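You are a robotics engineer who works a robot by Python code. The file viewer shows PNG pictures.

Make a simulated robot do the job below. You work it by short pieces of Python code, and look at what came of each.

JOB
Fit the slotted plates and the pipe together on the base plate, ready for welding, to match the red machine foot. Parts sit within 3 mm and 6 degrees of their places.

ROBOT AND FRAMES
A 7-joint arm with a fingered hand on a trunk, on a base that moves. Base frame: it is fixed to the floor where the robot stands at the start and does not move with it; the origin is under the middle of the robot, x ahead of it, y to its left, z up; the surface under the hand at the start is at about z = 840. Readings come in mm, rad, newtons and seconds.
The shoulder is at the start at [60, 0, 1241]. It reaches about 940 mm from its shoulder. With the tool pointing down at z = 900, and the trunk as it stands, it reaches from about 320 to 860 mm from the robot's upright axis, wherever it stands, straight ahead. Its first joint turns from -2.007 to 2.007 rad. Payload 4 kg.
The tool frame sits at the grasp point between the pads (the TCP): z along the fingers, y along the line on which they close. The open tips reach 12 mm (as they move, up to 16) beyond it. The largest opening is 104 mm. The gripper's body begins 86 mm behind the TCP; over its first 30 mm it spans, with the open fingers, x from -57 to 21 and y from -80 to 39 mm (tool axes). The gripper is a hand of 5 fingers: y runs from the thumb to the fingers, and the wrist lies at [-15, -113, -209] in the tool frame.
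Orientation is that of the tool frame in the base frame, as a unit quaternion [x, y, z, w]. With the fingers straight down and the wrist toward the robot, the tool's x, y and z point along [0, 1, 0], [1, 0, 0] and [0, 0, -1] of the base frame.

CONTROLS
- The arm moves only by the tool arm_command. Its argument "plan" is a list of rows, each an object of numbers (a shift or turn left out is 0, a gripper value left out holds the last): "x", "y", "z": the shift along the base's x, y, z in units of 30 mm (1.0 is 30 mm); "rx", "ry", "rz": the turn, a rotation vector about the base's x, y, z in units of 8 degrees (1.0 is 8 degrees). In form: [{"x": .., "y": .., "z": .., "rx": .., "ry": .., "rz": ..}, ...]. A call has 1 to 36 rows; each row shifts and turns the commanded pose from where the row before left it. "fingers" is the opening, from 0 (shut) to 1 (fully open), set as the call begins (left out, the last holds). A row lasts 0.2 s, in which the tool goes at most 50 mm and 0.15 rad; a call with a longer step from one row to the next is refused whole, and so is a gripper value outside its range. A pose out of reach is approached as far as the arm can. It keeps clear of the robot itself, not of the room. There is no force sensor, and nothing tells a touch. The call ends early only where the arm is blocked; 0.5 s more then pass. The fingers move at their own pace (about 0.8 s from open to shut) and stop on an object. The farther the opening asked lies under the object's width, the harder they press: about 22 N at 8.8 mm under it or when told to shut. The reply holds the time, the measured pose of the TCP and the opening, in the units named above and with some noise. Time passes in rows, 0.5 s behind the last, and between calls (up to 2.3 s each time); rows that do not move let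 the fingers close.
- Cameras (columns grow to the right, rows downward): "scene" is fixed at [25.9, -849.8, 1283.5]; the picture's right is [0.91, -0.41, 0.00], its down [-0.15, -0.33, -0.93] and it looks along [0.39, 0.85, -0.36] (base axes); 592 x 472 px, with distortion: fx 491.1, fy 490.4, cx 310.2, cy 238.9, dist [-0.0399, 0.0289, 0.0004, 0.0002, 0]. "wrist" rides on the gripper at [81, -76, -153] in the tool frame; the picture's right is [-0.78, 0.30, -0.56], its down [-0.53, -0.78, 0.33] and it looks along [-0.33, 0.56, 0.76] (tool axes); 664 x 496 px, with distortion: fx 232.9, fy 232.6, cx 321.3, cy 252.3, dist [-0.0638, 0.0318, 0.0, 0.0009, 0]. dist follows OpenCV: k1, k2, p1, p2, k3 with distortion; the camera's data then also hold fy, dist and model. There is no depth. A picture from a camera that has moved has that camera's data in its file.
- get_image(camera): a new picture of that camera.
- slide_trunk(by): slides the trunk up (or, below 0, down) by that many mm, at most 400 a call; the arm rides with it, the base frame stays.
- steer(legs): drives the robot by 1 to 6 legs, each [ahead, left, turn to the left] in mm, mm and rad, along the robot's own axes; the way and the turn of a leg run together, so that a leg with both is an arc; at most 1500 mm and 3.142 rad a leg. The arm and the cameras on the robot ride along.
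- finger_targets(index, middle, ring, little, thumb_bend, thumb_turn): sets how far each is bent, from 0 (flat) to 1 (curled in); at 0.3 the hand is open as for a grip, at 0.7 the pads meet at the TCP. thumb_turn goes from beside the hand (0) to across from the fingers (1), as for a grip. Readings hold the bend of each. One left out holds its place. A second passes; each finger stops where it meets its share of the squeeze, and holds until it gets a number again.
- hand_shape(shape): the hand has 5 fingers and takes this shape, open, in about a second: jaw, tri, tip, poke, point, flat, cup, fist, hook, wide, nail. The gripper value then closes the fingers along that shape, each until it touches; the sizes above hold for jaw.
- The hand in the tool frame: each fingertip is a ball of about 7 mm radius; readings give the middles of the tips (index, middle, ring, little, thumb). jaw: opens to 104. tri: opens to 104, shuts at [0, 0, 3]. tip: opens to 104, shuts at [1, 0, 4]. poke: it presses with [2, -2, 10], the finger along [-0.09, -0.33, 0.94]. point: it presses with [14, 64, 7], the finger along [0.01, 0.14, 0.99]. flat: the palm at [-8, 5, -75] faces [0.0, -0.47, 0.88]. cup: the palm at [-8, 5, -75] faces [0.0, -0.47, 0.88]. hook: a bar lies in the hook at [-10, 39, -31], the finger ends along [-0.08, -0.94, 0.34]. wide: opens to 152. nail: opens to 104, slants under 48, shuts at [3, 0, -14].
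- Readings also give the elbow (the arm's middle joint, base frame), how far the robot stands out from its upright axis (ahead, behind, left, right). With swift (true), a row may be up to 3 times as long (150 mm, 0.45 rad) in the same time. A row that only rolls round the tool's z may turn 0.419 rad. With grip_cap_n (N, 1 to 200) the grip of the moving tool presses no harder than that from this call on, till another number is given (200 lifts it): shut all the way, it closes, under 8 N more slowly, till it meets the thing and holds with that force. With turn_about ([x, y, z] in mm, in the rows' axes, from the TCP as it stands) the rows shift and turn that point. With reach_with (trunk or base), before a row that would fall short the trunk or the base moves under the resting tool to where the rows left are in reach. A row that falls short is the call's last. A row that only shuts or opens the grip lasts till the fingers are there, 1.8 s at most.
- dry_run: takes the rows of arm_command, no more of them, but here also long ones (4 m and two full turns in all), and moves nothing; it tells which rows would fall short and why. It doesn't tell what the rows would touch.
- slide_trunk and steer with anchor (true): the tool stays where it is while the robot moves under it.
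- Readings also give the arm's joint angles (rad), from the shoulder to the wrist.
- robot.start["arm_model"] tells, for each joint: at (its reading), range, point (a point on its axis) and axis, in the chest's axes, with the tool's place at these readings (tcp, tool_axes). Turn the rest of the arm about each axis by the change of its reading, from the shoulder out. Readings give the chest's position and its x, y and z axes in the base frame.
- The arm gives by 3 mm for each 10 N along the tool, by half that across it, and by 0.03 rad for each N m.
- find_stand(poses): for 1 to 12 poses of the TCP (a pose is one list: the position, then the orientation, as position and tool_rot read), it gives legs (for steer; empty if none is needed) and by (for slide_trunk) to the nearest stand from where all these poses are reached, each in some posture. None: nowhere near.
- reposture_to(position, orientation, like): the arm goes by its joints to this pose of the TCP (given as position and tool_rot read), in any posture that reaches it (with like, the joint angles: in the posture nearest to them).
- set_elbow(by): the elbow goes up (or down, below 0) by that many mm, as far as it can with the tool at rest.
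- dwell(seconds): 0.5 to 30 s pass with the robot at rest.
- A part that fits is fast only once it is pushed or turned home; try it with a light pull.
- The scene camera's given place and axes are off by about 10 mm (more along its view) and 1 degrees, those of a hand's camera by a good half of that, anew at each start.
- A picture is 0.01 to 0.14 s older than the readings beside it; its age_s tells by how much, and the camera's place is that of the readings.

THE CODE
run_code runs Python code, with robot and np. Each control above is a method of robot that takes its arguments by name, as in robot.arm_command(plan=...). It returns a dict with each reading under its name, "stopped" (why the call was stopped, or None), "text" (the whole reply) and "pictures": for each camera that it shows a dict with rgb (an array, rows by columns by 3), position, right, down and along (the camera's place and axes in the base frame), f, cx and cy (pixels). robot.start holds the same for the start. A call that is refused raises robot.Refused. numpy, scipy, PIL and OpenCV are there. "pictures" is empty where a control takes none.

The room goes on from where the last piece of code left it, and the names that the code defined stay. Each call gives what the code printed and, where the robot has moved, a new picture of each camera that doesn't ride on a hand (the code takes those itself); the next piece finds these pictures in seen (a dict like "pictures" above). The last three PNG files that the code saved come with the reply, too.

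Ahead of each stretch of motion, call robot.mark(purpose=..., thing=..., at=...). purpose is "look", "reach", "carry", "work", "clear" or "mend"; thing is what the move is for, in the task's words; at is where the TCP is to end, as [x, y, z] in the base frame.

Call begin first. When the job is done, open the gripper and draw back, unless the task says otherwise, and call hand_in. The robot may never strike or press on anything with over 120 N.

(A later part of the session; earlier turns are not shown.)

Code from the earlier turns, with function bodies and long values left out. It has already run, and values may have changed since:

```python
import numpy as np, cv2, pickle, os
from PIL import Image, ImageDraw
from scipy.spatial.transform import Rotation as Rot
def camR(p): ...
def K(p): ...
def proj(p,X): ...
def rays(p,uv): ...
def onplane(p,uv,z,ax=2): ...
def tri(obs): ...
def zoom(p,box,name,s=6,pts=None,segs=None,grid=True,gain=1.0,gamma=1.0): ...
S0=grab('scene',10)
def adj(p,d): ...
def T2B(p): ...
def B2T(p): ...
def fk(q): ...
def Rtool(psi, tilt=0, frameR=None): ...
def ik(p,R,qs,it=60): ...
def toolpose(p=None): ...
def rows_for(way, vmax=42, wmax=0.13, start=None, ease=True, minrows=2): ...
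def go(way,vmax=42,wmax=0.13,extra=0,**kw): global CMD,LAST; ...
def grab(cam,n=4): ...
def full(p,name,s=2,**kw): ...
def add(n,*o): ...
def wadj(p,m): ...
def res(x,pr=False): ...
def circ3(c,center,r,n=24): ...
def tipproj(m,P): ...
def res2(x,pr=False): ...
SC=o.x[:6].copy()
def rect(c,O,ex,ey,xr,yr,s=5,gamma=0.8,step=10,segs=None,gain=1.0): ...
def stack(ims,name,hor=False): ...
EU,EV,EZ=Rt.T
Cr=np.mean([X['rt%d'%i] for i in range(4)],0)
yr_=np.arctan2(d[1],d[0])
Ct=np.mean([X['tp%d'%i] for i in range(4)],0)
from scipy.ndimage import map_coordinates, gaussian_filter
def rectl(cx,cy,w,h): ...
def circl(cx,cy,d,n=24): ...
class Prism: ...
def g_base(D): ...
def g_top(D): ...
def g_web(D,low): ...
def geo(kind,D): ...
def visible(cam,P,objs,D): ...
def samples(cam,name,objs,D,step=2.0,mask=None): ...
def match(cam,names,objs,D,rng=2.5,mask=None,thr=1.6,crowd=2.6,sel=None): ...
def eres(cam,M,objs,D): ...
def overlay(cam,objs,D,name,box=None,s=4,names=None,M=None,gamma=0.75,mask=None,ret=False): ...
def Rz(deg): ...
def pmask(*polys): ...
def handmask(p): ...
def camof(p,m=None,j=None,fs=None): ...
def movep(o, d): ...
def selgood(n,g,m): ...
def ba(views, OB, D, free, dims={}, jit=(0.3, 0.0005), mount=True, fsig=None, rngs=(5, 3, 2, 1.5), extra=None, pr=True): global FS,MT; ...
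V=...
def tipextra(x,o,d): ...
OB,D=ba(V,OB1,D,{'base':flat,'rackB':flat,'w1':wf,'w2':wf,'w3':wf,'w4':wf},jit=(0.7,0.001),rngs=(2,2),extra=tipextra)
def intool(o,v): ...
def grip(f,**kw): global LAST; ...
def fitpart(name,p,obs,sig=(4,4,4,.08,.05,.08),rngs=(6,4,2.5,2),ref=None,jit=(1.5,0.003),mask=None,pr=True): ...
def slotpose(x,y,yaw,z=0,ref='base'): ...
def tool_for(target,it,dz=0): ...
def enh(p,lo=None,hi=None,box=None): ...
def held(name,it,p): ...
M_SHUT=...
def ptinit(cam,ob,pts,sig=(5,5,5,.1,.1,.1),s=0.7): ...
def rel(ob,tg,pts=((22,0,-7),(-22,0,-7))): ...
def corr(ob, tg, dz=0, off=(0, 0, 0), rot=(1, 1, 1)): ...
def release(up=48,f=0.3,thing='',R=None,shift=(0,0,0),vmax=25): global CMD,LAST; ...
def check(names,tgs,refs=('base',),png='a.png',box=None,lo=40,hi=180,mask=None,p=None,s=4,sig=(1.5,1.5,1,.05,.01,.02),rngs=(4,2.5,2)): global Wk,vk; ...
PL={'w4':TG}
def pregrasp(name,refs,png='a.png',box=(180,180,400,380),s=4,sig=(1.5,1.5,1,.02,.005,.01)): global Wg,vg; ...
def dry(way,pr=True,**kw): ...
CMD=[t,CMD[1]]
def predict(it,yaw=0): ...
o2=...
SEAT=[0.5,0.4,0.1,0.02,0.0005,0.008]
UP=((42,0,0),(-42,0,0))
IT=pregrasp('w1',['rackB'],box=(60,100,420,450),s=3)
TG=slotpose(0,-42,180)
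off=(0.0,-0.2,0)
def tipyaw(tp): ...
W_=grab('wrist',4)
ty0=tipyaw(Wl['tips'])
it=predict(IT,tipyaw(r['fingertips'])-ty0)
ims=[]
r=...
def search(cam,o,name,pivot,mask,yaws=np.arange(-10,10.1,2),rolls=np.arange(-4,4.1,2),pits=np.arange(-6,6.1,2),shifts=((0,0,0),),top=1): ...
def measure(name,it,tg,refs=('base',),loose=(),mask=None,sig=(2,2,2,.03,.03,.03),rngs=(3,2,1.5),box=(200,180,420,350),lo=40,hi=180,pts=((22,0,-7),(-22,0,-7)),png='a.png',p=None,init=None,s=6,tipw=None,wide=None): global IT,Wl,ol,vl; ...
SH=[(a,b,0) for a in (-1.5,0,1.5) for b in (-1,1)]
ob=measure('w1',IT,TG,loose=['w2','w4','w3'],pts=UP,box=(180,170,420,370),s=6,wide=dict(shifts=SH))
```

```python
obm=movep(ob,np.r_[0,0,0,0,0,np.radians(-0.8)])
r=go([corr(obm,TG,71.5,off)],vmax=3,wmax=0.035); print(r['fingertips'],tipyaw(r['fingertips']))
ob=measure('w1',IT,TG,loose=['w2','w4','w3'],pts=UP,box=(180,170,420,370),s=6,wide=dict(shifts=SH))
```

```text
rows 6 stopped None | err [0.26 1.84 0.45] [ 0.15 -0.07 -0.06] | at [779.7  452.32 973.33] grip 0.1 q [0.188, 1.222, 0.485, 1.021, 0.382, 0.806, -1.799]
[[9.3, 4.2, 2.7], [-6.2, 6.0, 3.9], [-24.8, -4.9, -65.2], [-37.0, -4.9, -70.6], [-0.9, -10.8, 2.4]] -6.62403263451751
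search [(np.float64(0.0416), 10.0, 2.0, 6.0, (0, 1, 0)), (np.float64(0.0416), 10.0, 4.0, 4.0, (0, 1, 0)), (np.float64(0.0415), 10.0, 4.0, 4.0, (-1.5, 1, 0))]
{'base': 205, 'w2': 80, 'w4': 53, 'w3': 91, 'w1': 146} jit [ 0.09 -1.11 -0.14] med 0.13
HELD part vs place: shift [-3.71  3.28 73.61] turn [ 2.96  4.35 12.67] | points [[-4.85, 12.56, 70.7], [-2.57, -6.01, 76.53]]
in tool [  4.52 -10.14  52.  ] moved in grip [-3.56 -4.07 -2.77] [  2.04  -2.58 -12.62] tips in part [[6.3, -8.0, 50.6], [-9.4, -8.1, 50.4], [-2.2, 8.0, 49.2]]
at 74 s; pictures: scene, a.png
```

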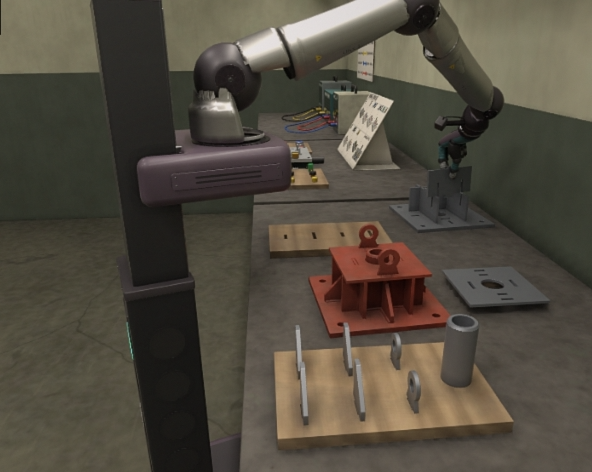

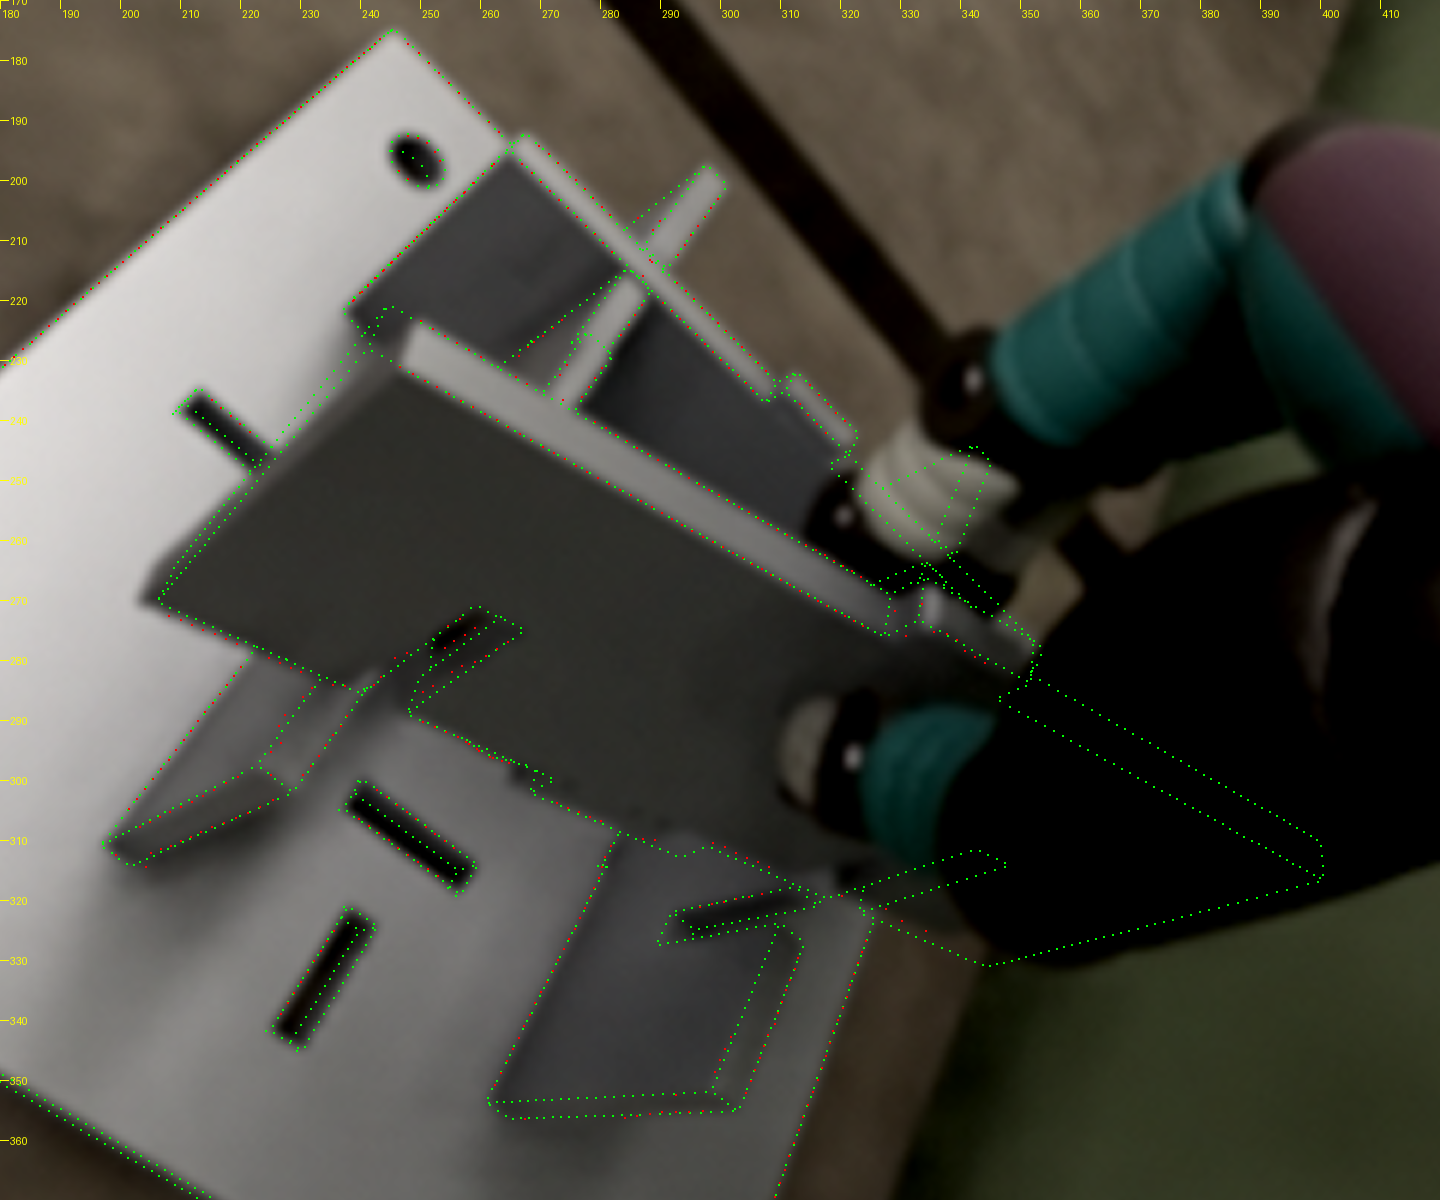

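```python
robot.mark(purpose='mend',thing='slotted plate (second upper web) rocking in the fingers',at=(CMD[0]+[0,0,3]).round().tolist())
R2=Rot.from_euler('z',-6,degrees=True).as_matrix()@CMD[1]
r=go([(CMD[0]+[0,0,3],R2)],vmax=3,wmax=0.03,extra=2,grip_cap_n=13); print(r['t'],[r['fingertips'][k] for k in (0,1,4)],round(tipyaw(r['fingertips']),1))
for i in range(3):
    r=robot.dwell(seconds=0.5); LAST=r; print(r['t'],[r['fingertips'][k] for k in (0,1,4)],round(tipyaw(r['fingertips']),1),r['bend'],r['grip_width'])
it=(np.array([6,-6,54.5]),Rot.from_euler('xz',[5,tipyaw(r['fingertips'])],degrees=True).as_matrix()@Rot.from_euler('y',6,degrees=True).as_matrix()@np.diag([1,-1,-1.]))
ob=measure('w1',it,TG,loose=['w2','w4','w3'],pts=UP,box=(180,170,420,370),s=6,wide=dict(shifts=SH))
```

```text
rows 7 stopped None | err [ 0.51 -0.06  3.53] [-0.1   0.04 -0.06] | at [779.96 450.42 979.41] grip 0.1 q [0.195, 1.182, 0.478, 1.093, 0.412, 0.709, -1.74]
75.3 [[9.3, 5.4, 3.3], [-8.3, 4.8, 3.4], [1.9, -11.1, 3.2]] 2.0
75.8 [[9.3, 5.4, 3.3], [-7.7, 3.5, 3.8], [1.9, -11.1, 3.2]] 6.4 [0.69, 0.71, 1.0, 1.0, 0.67, 1.0] 0.1
76.3 [[9.3, 5.4, 3.3], [-7.9, 4.9, 4.4], [1.0, -10.7, 2.8]] 1.7 [0.69, 0.7, 1.0, 1.0, 0.67, 1.0] 0.1
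76.8 [[9.3, 5.4, 3.3], [-7.9, 4.9, 4.4], [1.0, -10.7, 2.8]] 1.7 [0.69, 0.7, 1.0, 1.0, 0.67, 1.0] 0.1
search [(np.float64(0.045), -2.0, 2.0, -2.0, (1.5, 1, 0)), (np.float64(0.0434), -2.0, 0.0, -2.0, (1.5, 1, 0)), (np.float64(0.0429), -2.0, 0.0, 0.0, (1.5, 1, 0))]
{'base': 258, 'w2': 96, 'w4': 47, 'w3': 90, 'w1': 208} jit [ 0.95 -0.71 -1.96] med 0.16
HELD part vs place: shift [ 0.51  2.28 74.11] turn [ 1.89  0.43 -4.35] | points [[0.39, -0.9, 73.74], [0.63, 5.46, 74.47]]
in tool [ 8.91 -7.67 55.33] moved in grip [ 2.91 -1.67  0.83] [2.48 0.03 2.66] tips in part [[6.8, -6.1, 52.9], [-10.4, -7.1, 53.6], [-2.8, 9.2, 52.3]]
at 77 s; pictures: scene, a.png
```

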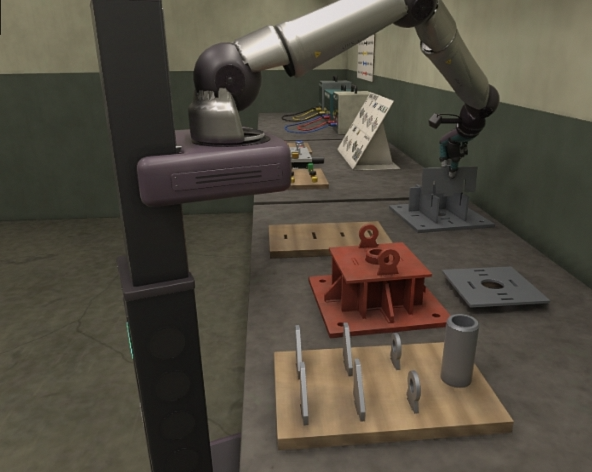

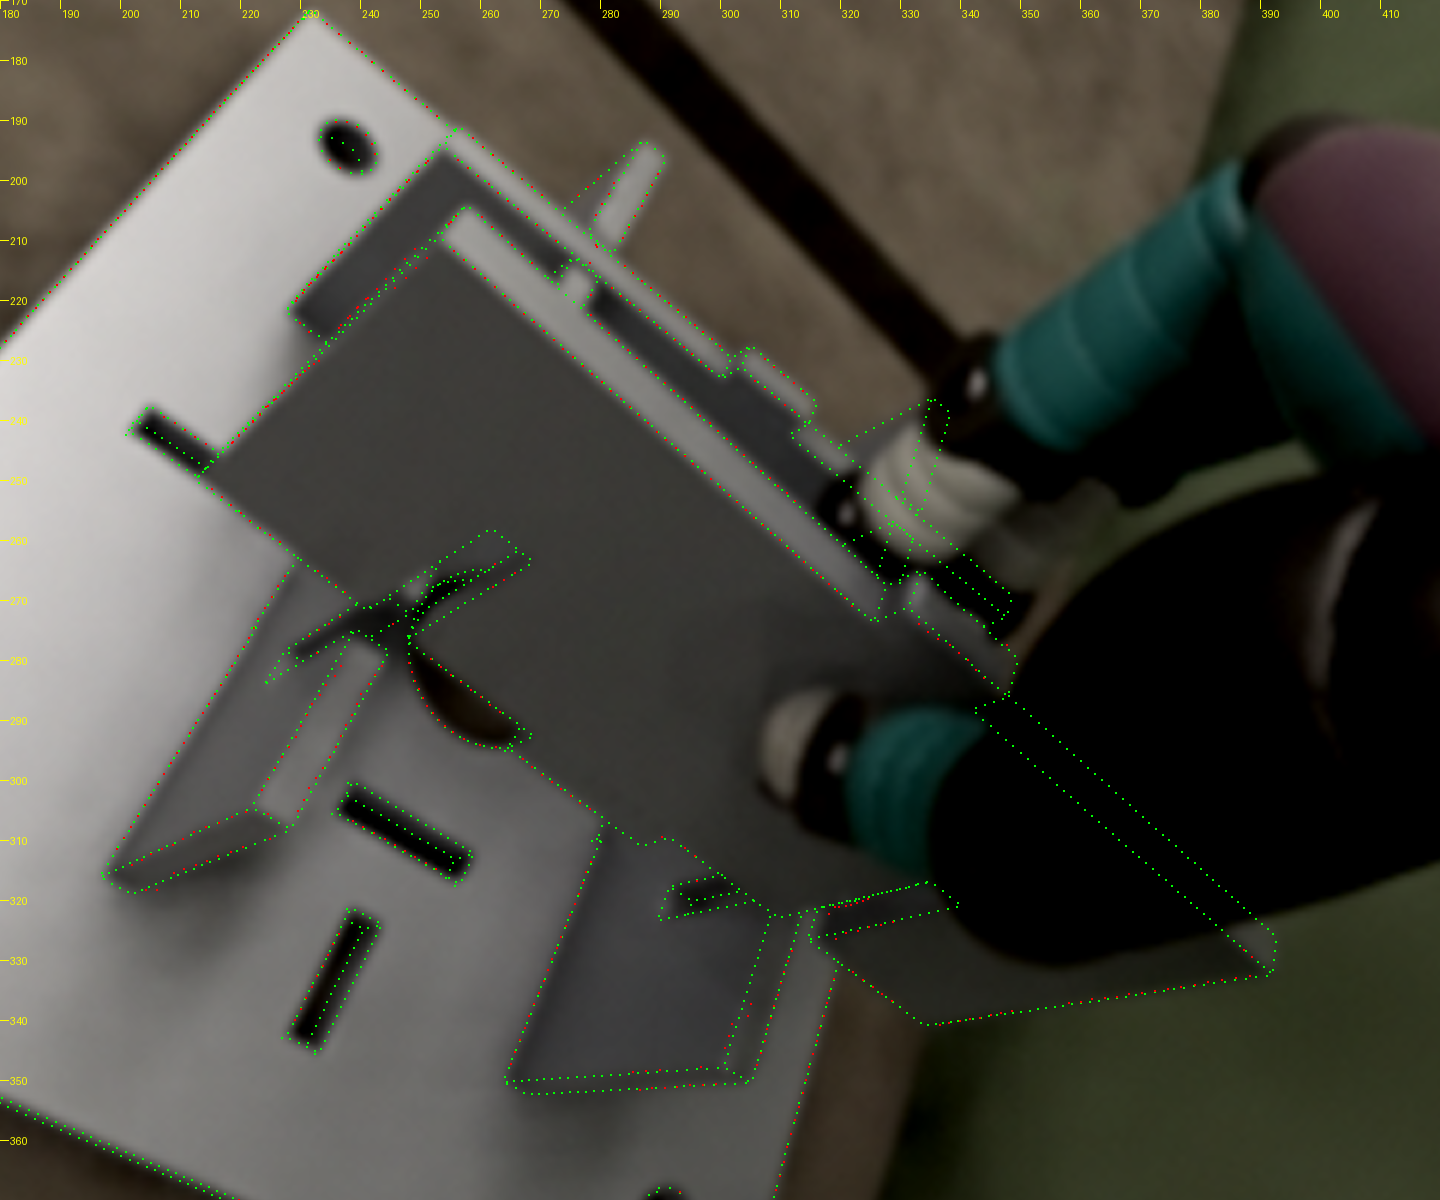

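```python
robot.mark(purpose='work',thing='slotted plate (second upper web) into the cross slots',at=corr(ob,TG,0)[0].round().tolist())
rot=(1,1,0.8)
r=go([corr(ob,TG,72,off,rot),corr(ob,TG,64,off,rot)],vmax=2.5,wmax=0.02); print(r['fingertips'],tipyaw(r['fingertips']))
ob=measure('w1',IT,TG,loose=['w2','w4','w3'],pts=UP,box=(180,170,420,370),s=6,wide=dict(shifts=SH))
```

```text
rows 9 stopped None | err [-0.    0.76  0.53] [0.18 0.1  0.16] | at [780.13 452.06 966.38] grip 0.1 q [0.213, 1.243, 0.51, 1.031, 0.405, 0.775, -1.808]
[[9.8, 4.9, 3.6], [-9.9, 4.9, 4.0], [-24.8, -4.9, -65.2], [-37.0, -4.9, -70.6], [-0.7, -11.4, 3.3]] 0.0
search [(np.float64(0.0471), 4.0, 0.0, -2.0, (-1.5, 1, 0)), (np.float64(0.0469), 4.0, 2.0, -2.0, (0, 1, 0)), (np.float64(0.0469), 4.0, 0.0, -2.0, (0, 1, 0))]
{'base': 213, 'w2': 92, 'w4': 67, 'w3': 96, 'w1': 157} jit [ 1.37 -1.28 -0.25] med 0.13
HELD part vs place: shift [ 0.22  0.69 62.91] turn [ 1.08 -1.4   2.86] | points [[0.15, 2.77, 63.96], [0.28, -1.4, 61.86]]
in tool [ 9.64 -8.88 55.23] moved in grip [ 0.73 -1.21 -0.1 ] [ 0.84  2.03 -3.49] tips in part [[7.6, -6.1, 52.5], [-12.0, -6.3, 54.9], [-3.2, 10.0, 52.0]]
at 79 s; pictures: scene, a.png
```

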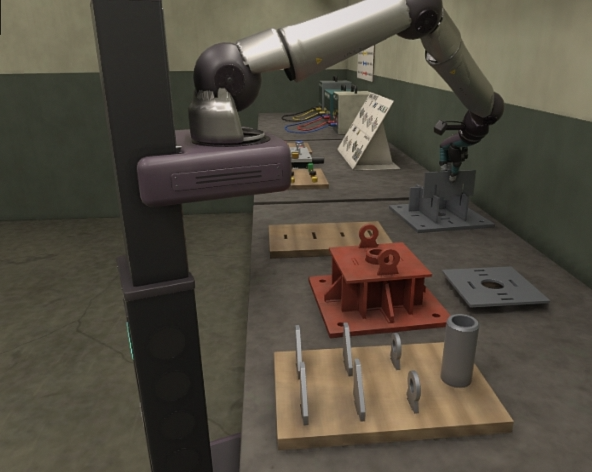

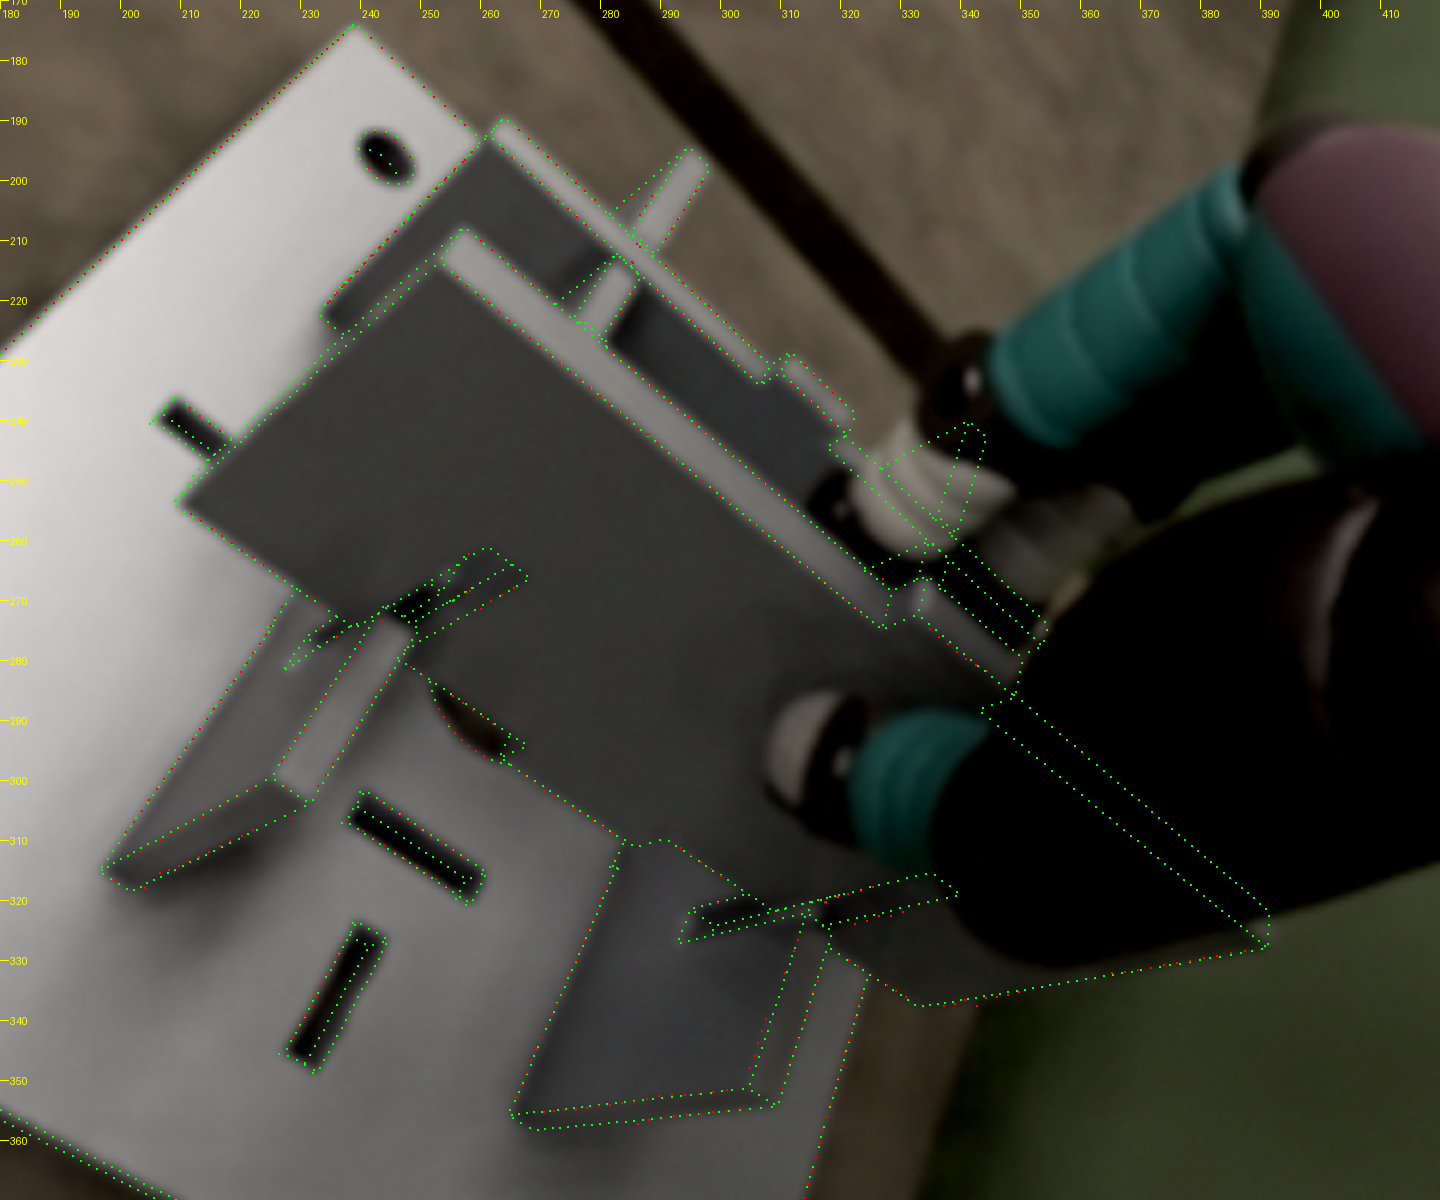

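```python
rot=(1,1,0.6)
r=go([corr(ob,TG,57,off,rot),corr(ob,TG,39,off,rot)],vmax=4,wmax=0.015); print(r['fingertips'],tipyaw(r['fingertips']))
SH2=[(a,b,0) for a in (-1,1) for b in (-1,0,1)]
ob=measure('w1',IT,TG,loose=['w2','w4','w3'],pts=((42,0,35),(-42,0,35)),box=(180,170,420,370),s=6,wide=dict(shifts=SH2,yaws=np.arange(-7,7.1,1.4),rolls=(-1.5,0,1.5),pits=(-1.5,0,1.5)))
```

```text
rows 9 stopped None | err [0.14 1.41 0.33] [-0.05  0.27 -0.02] | at [779.2  452.4  942.33] grip 1.0 q [0.234, 1.281, 0.536, 1.068, 0.419, 0.686, -1.855]
[[9.7, 6.1, 4.1], [-9.9, 4.9, 4.0], [-24.8, -4.9, -65.2], [-37.0, -4.9, -70.6], [-0.7, -11.4, 3.3]] 3.5035316447844553
search [(np.float64(0.0512), -1.3999999999999986, -1.5, 0.0, (1, 1, 0)), (np.float64(0.0509), -1.3999999999999986, 0.0, 1.5, (1, 0, 0)), (np.float64(0.0508), -1.3999999999999986, 0.0, 0.0, (1, 0, 0))]
{'base': 221, 'w2': 135, 'w4': 59, 'w3': 100, 'w1': 150} jit [ 0.59 -1.4  -0.34] med 0.1
HELD part vs place: shift [ 1.18 -0.73 38.53] turn [ 0.2  -0.33  0.13] | points [[0.97, -0.76, 38.77], [0.97, -0.94, 38.28]]
in tool [ 9.73 -8.7  55.21] moved in grip [ 0.09  0.18 -0.02] [ 0.04 -0.06  0.9 ] tips in part [[7.5, -7.1, 52.2], [-11.9, -6.4, 54.9], [-3.4, 10.0, 51.9]]
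at 81 s; pictures: scene, a.png
```

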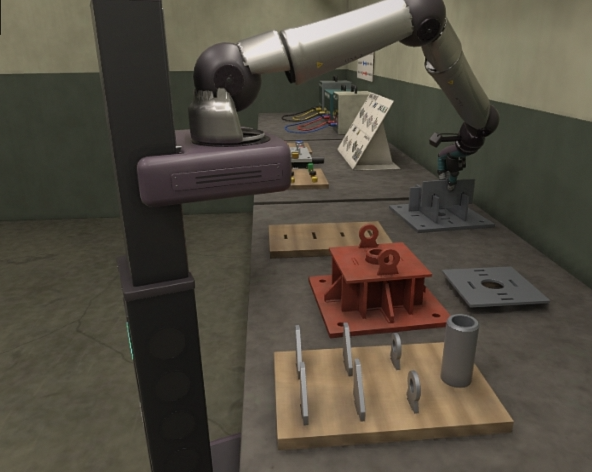

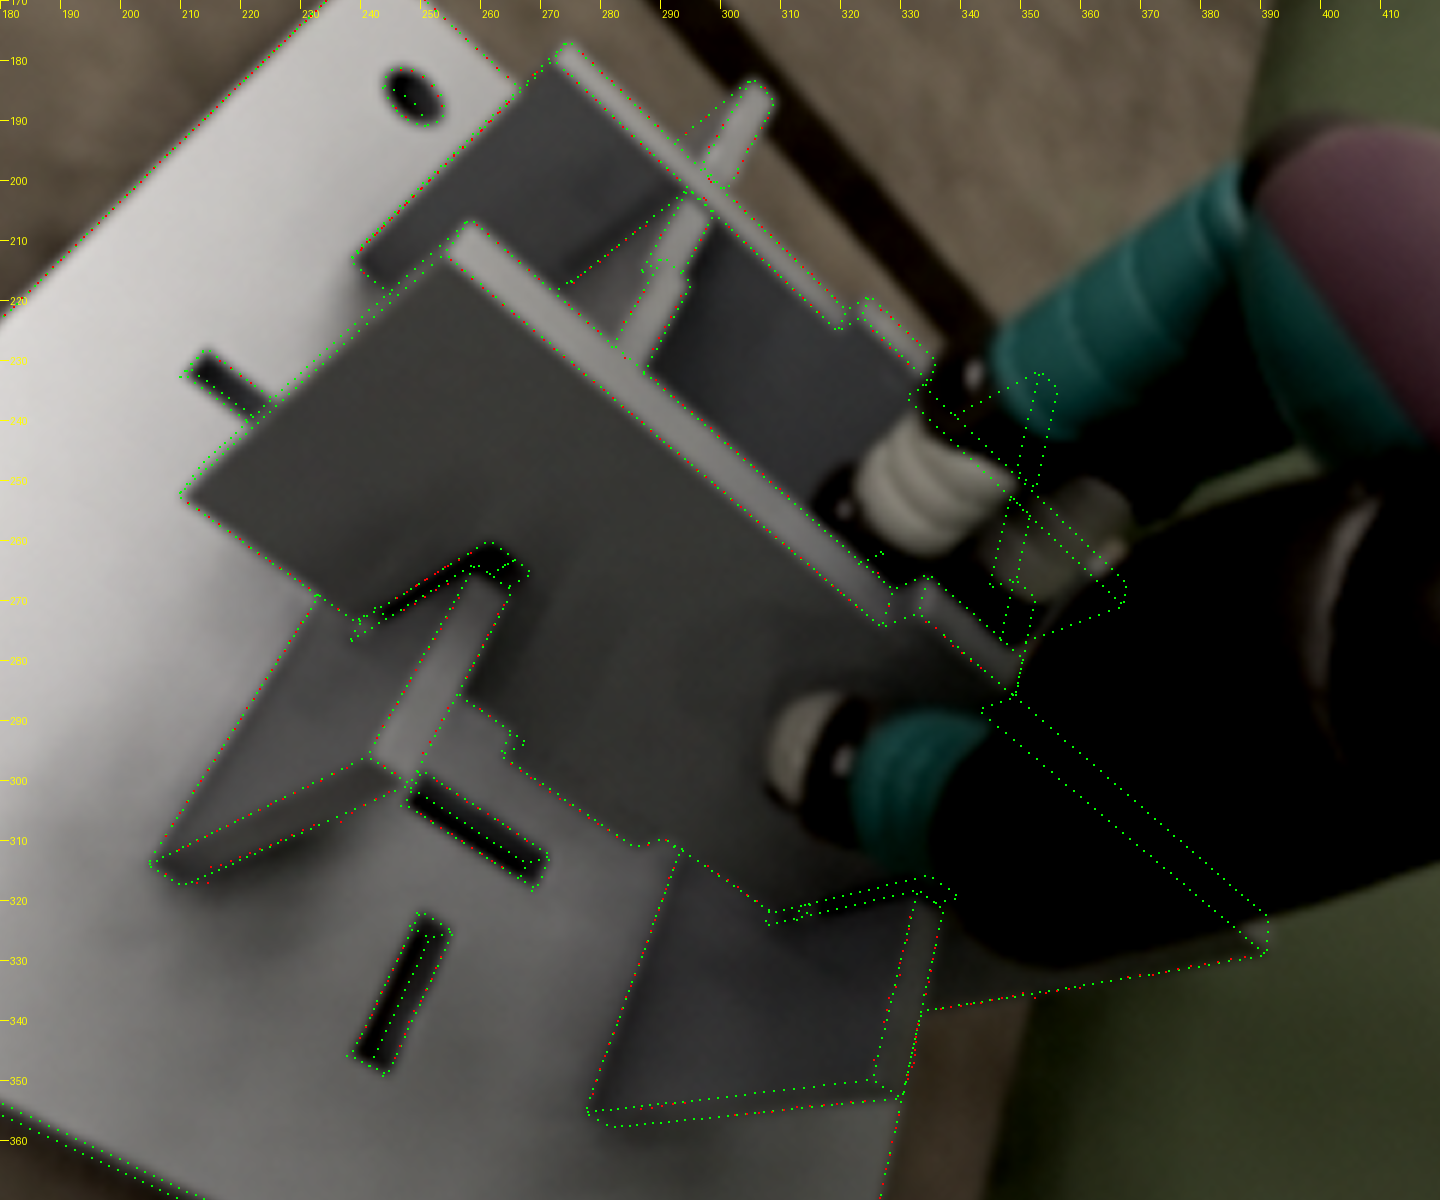

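```python
off=(0.4,-0.3,0)
r=go([corr(ob,TG,37,off),corr(ob,TG,26,off)],vmax=3,wmax=0.015); print(r['fingertips'],tipyaw(r['fingertips']))
W5=dict(shifts=[(0,0,c) for c in (0,3,6,9)],yaws=(-3,-1.5,0,1.5,3),rolls=(-1.5,0,1.5),pits=(-3,0,3))
ob=measure('w1',IT,TG,loose=['w2','w4','w3'],pts=((42,0,35),(-42,0,35)),box=(180,170,420,370),s=6,wide=W5)
```

```text
rows 6 stopped None | err [0.96 0.34 2.04] [0.06 0.1  0.08] | at [780.53 450.75 931.52] grip 1.1 q [0.243, 1.307, 0.546, 1.061, 0.417, 0.67, -1.883]
[[9.7, 6.1, 4.1], [-9.9, 4.9, 4.0], [-24.8, -4.9, -65.2], [-37.0, -4.9, -70.6], [-0.7, -11.4, 3.3]] 3.5035316447844553
search [(np.float64(0.0515), 0.0, 0.0, 0.0, (0, 0, 0)), (np.float64(0.0506), 0.0, -1.5, 0.0, (0, 0, 0)), (np.float64(0.0486), -1.5, -1.5, 0.0, (0, 0, 0))]
{'base': 213, 'w2': 147, 'w4': 63, 'w3': 104, 'w1': 145} jit [ 0.71 -0.87 -0.94] med 0.15
HELD part vs place: shift [-1.07 -1.1  26.19] turn [-0.43 -0.69  0.19] | points [[-1.5, -0.69, 26.7], [-1.5, -0.98, 25.68]]
in tool [ 9.25 -7.69 56.36] moved in grip [-0.49  1.01  1.15] [-0.34  0.83  0.12] tips in part [[8.9, -6.2, 52.9], [-10.5, -5.5, 55.9], [-2.0, 10.9, 53.0]]
at 82 s; pictures: scene, a.png
```

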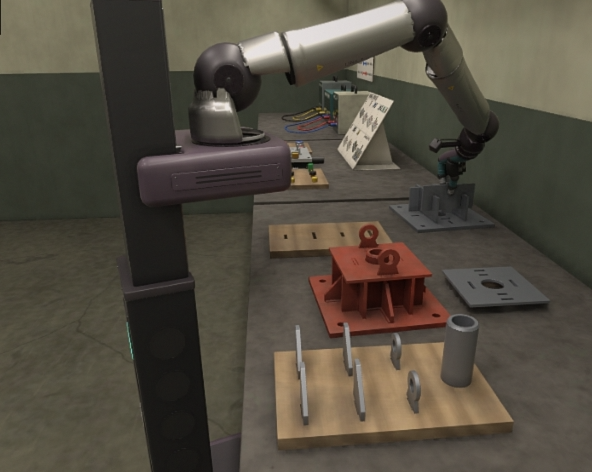

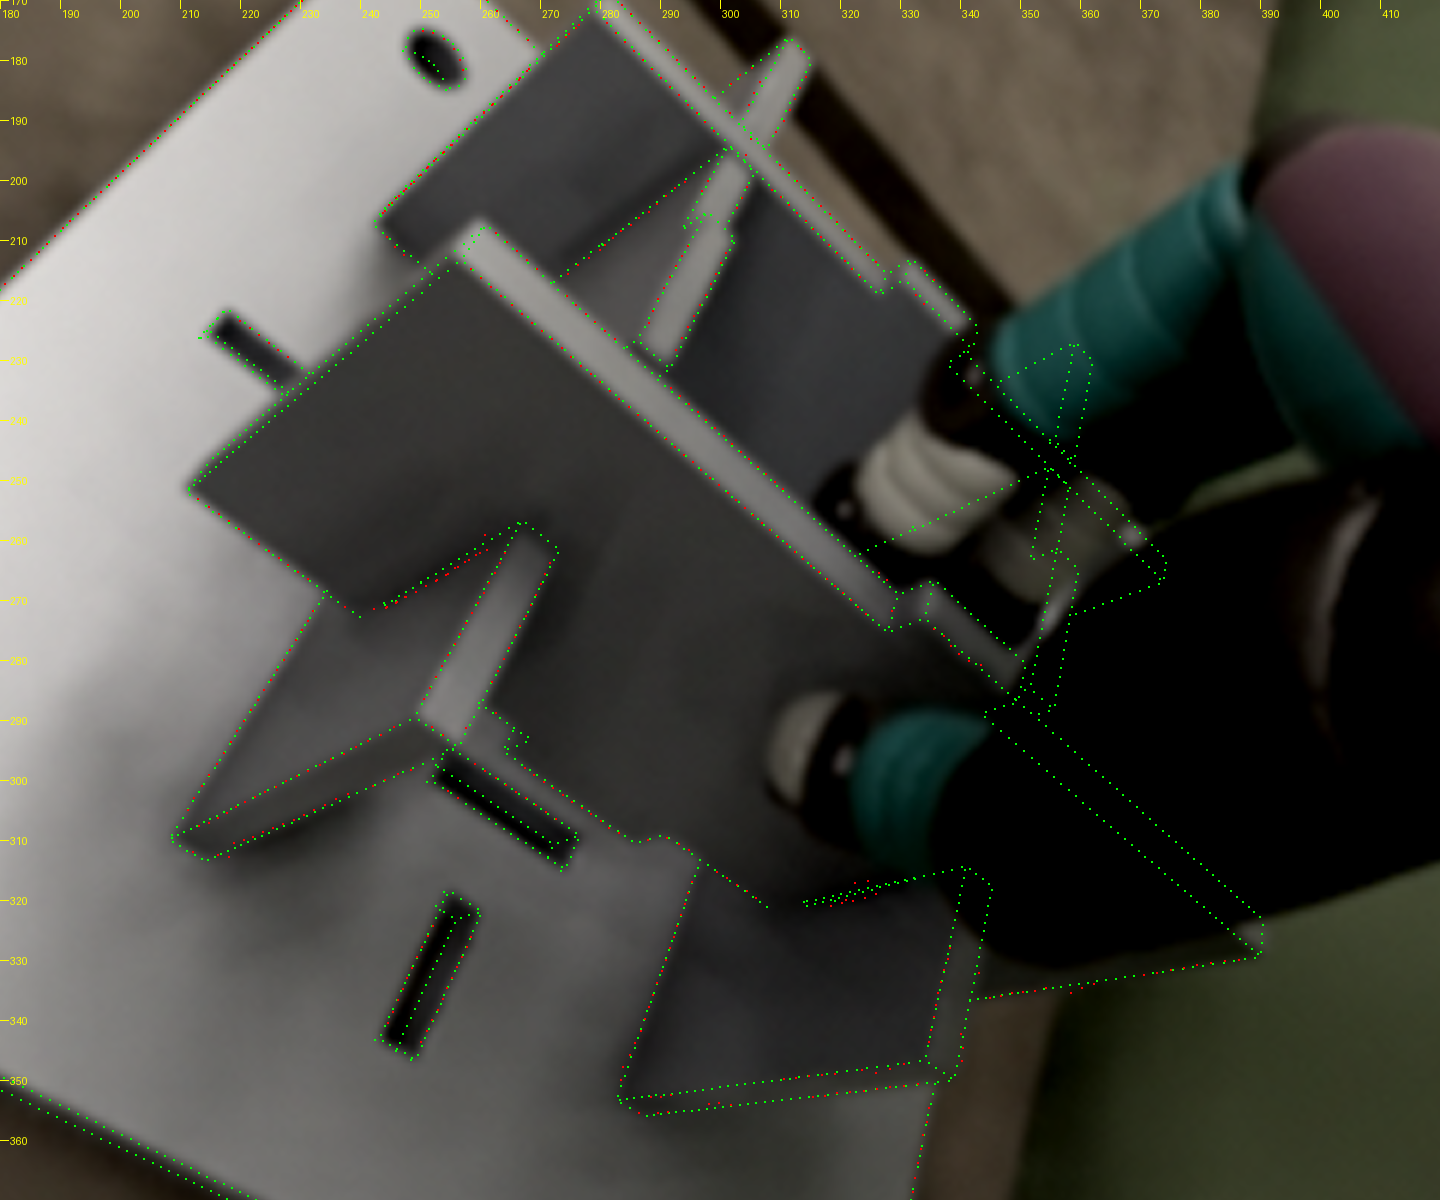

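```python
IT=(IT[0]+[0.4,-0.9,-1.0],IT[1])
r=go([(CMD[0]+[0,0,-27.7],CMD[1])],vmax=4.5)
ob=measure('w1',IT,TG,loose=['w2','w4','w3'],pts=((42,0,35),(-42,0,35)),box=(180,150,420,370),s=6,wide=W5)
```

```text
rows 8 stopped None | err [1.06 0.31 1.41] [0.07 0.14 0.12] | at [780.63 450.72 903.2 ] grip 0.8 q [0.239, 1.368, 0.552, 1.03, 0.412, 0.654, -1.911]
search [(np.float64(0.0489), -1.5, 1.5, 3.0, (0, 0, 0)), (np.float64(0.0489), -3.0, 1.5, 3.0, (0, 0, 0)), (np.float64(0.0484), 0.0, 1.5, 0.0, (0, 0, 0))]
{'base': 271, 'w2': 185, 'w4': 49, 'w3': 134, 'w1': 106} jit [ 0.13 -0.71  0.63] med 0.12
HELD part vs place: shift [-2.    1.25  1.38] turn [ 0.    1.42 -1.3 ] | points [[-1.16, 0.29, 0.33], [-1.11, 2.19, 2.4]]
in tool [ 7.83 -9.77 54.26] moved in grip [-1.81 -1.18 -1.1 ] [ 0.68 -2.27  1.07] tips in part [[8.4, -8.0, 51.4], [-9.7, -8.0, 52.8], [-1.8, 8.1, 51.1]]
at 85 s; pictures: scene, a.png
```

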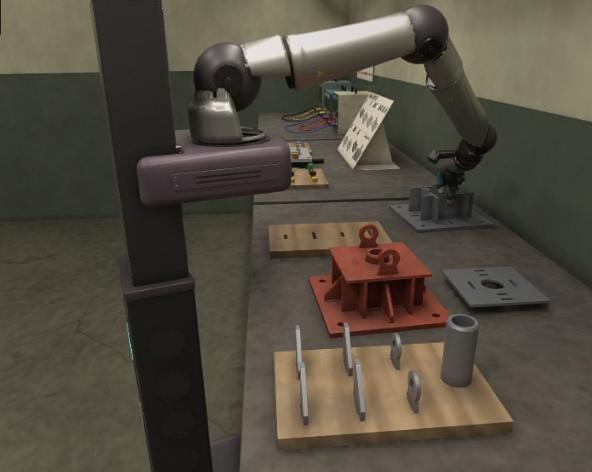

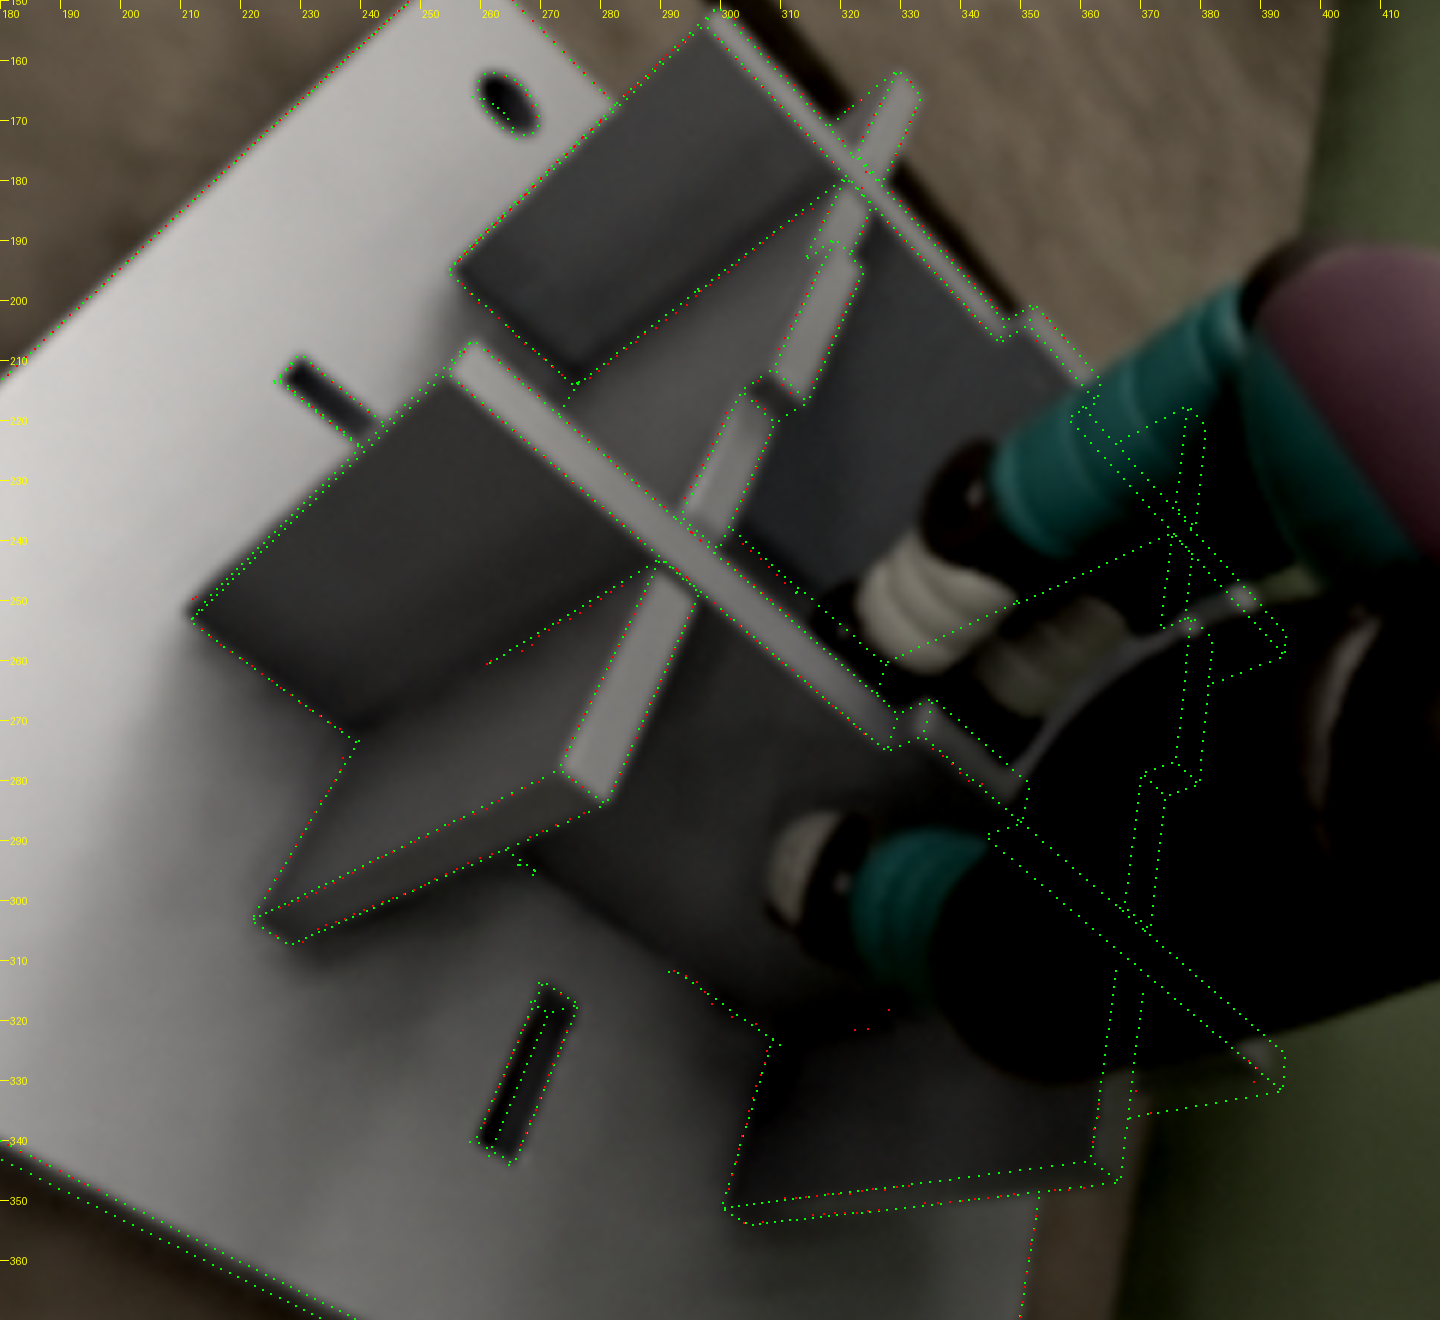

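```python
PL['w1']=TG; OB['w1']=('up',*TG)
release(54,0.22,'slotted plate (second upper web)')
WEBS=['w1','w2','w3','w4']
o=check(WEBS,[PL[n] for n in WEBS],box=(130,120,420,420),s=4,png='a.png',sig=(0.7,0.7,1,.02,.01,.01))
# refit the early pictures to the refined world, with the red foot as a model
OB['rbase']=('base',np.r_[Cr[:2]+T2B([-2.5,1.5,0])[:2],846.8],Rot.from_euler('z',yr_).as_matrix()); OB['rtop']=('top',OB['rbase'][1]+[0,0,76],OB['rbase'][2])
OB['top']=('top',Ct+T2B([-2.5,2,-4]),Rz(0)); OB['rackA']=('rackA',T2B([439.4,-242.5,855.15]),Rz(0))
def selout(n,g,m):
    lab=g.lab[m['I']]
    if n=='rbase': return (lab[:,1]==1)&np.isin(lab[:,0],(0,2,3,4,5))
    if n=='rtop': return (lab[:,1]==1)&(lab[:,0]==0)
    if n=='top': return (lab[:,1]==1)
    return selgood(n,g,m)
O0={n:OB[n] for n in ('base','rackB','rackA','rbase','rtop','top','table')}; O0.update({n:o2[n] for n in ('r1','r2','r3','r4')})
nm=[n for n in O0 if n!='table']
VS=dict(p=S0,names=nm,jit=(8,0.005),sel=selout); VV=[VS]+[dict(p=v['p'],mask=v['mask'],names=nm,j=v['j'].copy(),sel=selout) for v in (V[0],V[1],V[4])]
O0,Dx=ba(VV,O0,D,{'rackA':[5,5,.5,0,0,.01],'rbase':[5,5,.5,0,0,.02],'rtop':[5,5,3,0,0,.02],'top':[5,5,5,0,0,.02]},dims=dict(rAu=5,rAv=5,T=2,Th=2),jit=(0.7,0.0015),mount=False,rngs=(4,3,2,1.5))
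SC=SC+VS['j']; VS['j']=np.zeros(6)
for n in ('rackA','rbase','rtop','top'): OB[n]=O0[n]
cS=camof(S0); k,Pr,Rr=OB['rbase']
stack([rect(cS,Pr-3*Rr[:,1],Rr[:,0],EZ,(-110,-20),(-10,80),s=8,gamma=0.6),rect(cS,Pr-65*Rr[:,1]+[0,0,76],Rr[:,0],EZ,(-35,35),(-15,60),s=9,gamma=0.6)],'b.png',True)
stack([rect(VV[3]['cam'],Pr+3*Rr[:,1],Rr[:,0],EZ,(-110,110),(-10,130),s=4,gamma=0.6),rect(VV[3]['cam'],Pr+65*Rr[:,1]+[0,0,76],Rr[:,0],EZ,(-35,35),(-15,60),s=8,gamma=0.6)],'c.png',True)
```

```text
released None 23.0 [2.22 1.83 3.2 ]
 view 0 {'base': 250, 'w1': 115, 'w2': 151, 'w3': 126, 'w4': 51} med 0.13 [ 0.09 -1.17 -0.83] [0.11 0.05 0.02]
  w1 [779.15 449.62 846.77] zyx [-173.94    0.01   -0.16] sd [0.47 0.35 0.76 0.26 0.47 0.3 ]
  w2 [732.85 486.99 846.37] zyx [95.77  0.09 -0.03] sd [0.46 0.24 0.72 0.22 0.32 0.13]
  w3 [770.97 532.45 846.86] zyx [-174.18    0.02    0.27] sd [0.24 0.52 0.67 0.39 0.31 0.35]
  w4 [816.64 495.75 846.35] zyx [96.1   0.19 -0.32] sd [0.53 0.5  0.79 0.38 0.38 0.35]
w1 part vs place: shift [-0.16 -0.37  0.01] turn [-0.16  0.01  0.16] | points [[-0.14, -0.18, 0.01]]
w2 part vs place: shift [ 0.31  0.06 -0.4 ] turn [-0.03  0.09 -0.13] | points [[0.42, 0.1, -0.4]]
w3 part vs place: shift [-0.54  0.4   0.1 ] turn [ 0.27  0.02 -0.08] | points [[-0.51, 0.07, 0.1]]
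w4 part vs place: shift [ 0.4  -0.19 -0.41] turn [-0.32  0.18  0.2 ] | points [[0.63, 0.2, -0.41]]
 view 0 {'base': 94, 'rackB': 72, 'rackA': 274, 'rbase': 107, 'rtop': 70, 'top': 103, 'r1': 20, 'r2': 12, 'r3': 7, 'r4': 19} med 0.09 [ 4.62 -4.88 -1.41] [-0.02  0.13  0.4 ]
 view 1 {'base': 105, 'rackB': 177, 'rackA': 202, 'rbase': 159, 'rtop': 117, 'top': 85, 'r2': 12, 'r3': 137, 'r4': 149} med 0.07 [ 0.21 -0.51 -0.12] [-0.04 -0.1  -0.01]
 view 2 {'base': 186, 'rackB': 135, 'rackA': 161, 'rbase': 158, 'rtop': 63, 'top': 15, 'r1': 153, 'r2': 194, 'r3': 167, 'r4': 127} med 0.11 [-0.95  0.73  0.01] [0.04 0.09 0.01]
 view 3 {'base': 430, 'rackB': 435, 'rbase': 118, 'rtop': 67, 'r2': 221, 'r3': 139, 'r4': 142} med 0.08 [ 0.32 -0.47 -0.54] [-0.02  0.06  0.04]
  rackA [ 439.89 -245.79  854.94] zyx [0.02 0.   0.  ] sd [0.26 0.28 0.23 0.   0.   0.06]
  rbase [489.15  17.77 846.85] zyx [4.17 0.   0.  ] sd [0.13 0.15 0.17 0.   0.   0.06]
  rtop [488.94  17.81 923.37] zyx [4.25 0.   0.  ] sd [0.22 0.17 0.15 0.   0.   0.13]
  top [719.97  24.33 858.78] zyx [-0.02  0.    0.  ] sd [0.54 0.31 0.35 0.   0.   0.25]
{'rAu': (np.float64(290.47), np.float64(0.34)), 'rAv': (np.float64(180.57), np.float64(0.23)), 'T': (np.float64(150.33), np.float64(0.2)), 'Th': (np.float64(41.88), np.float64(0.85))}
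at 87 s; pictures: scene, a.png, b.png, c.png
```

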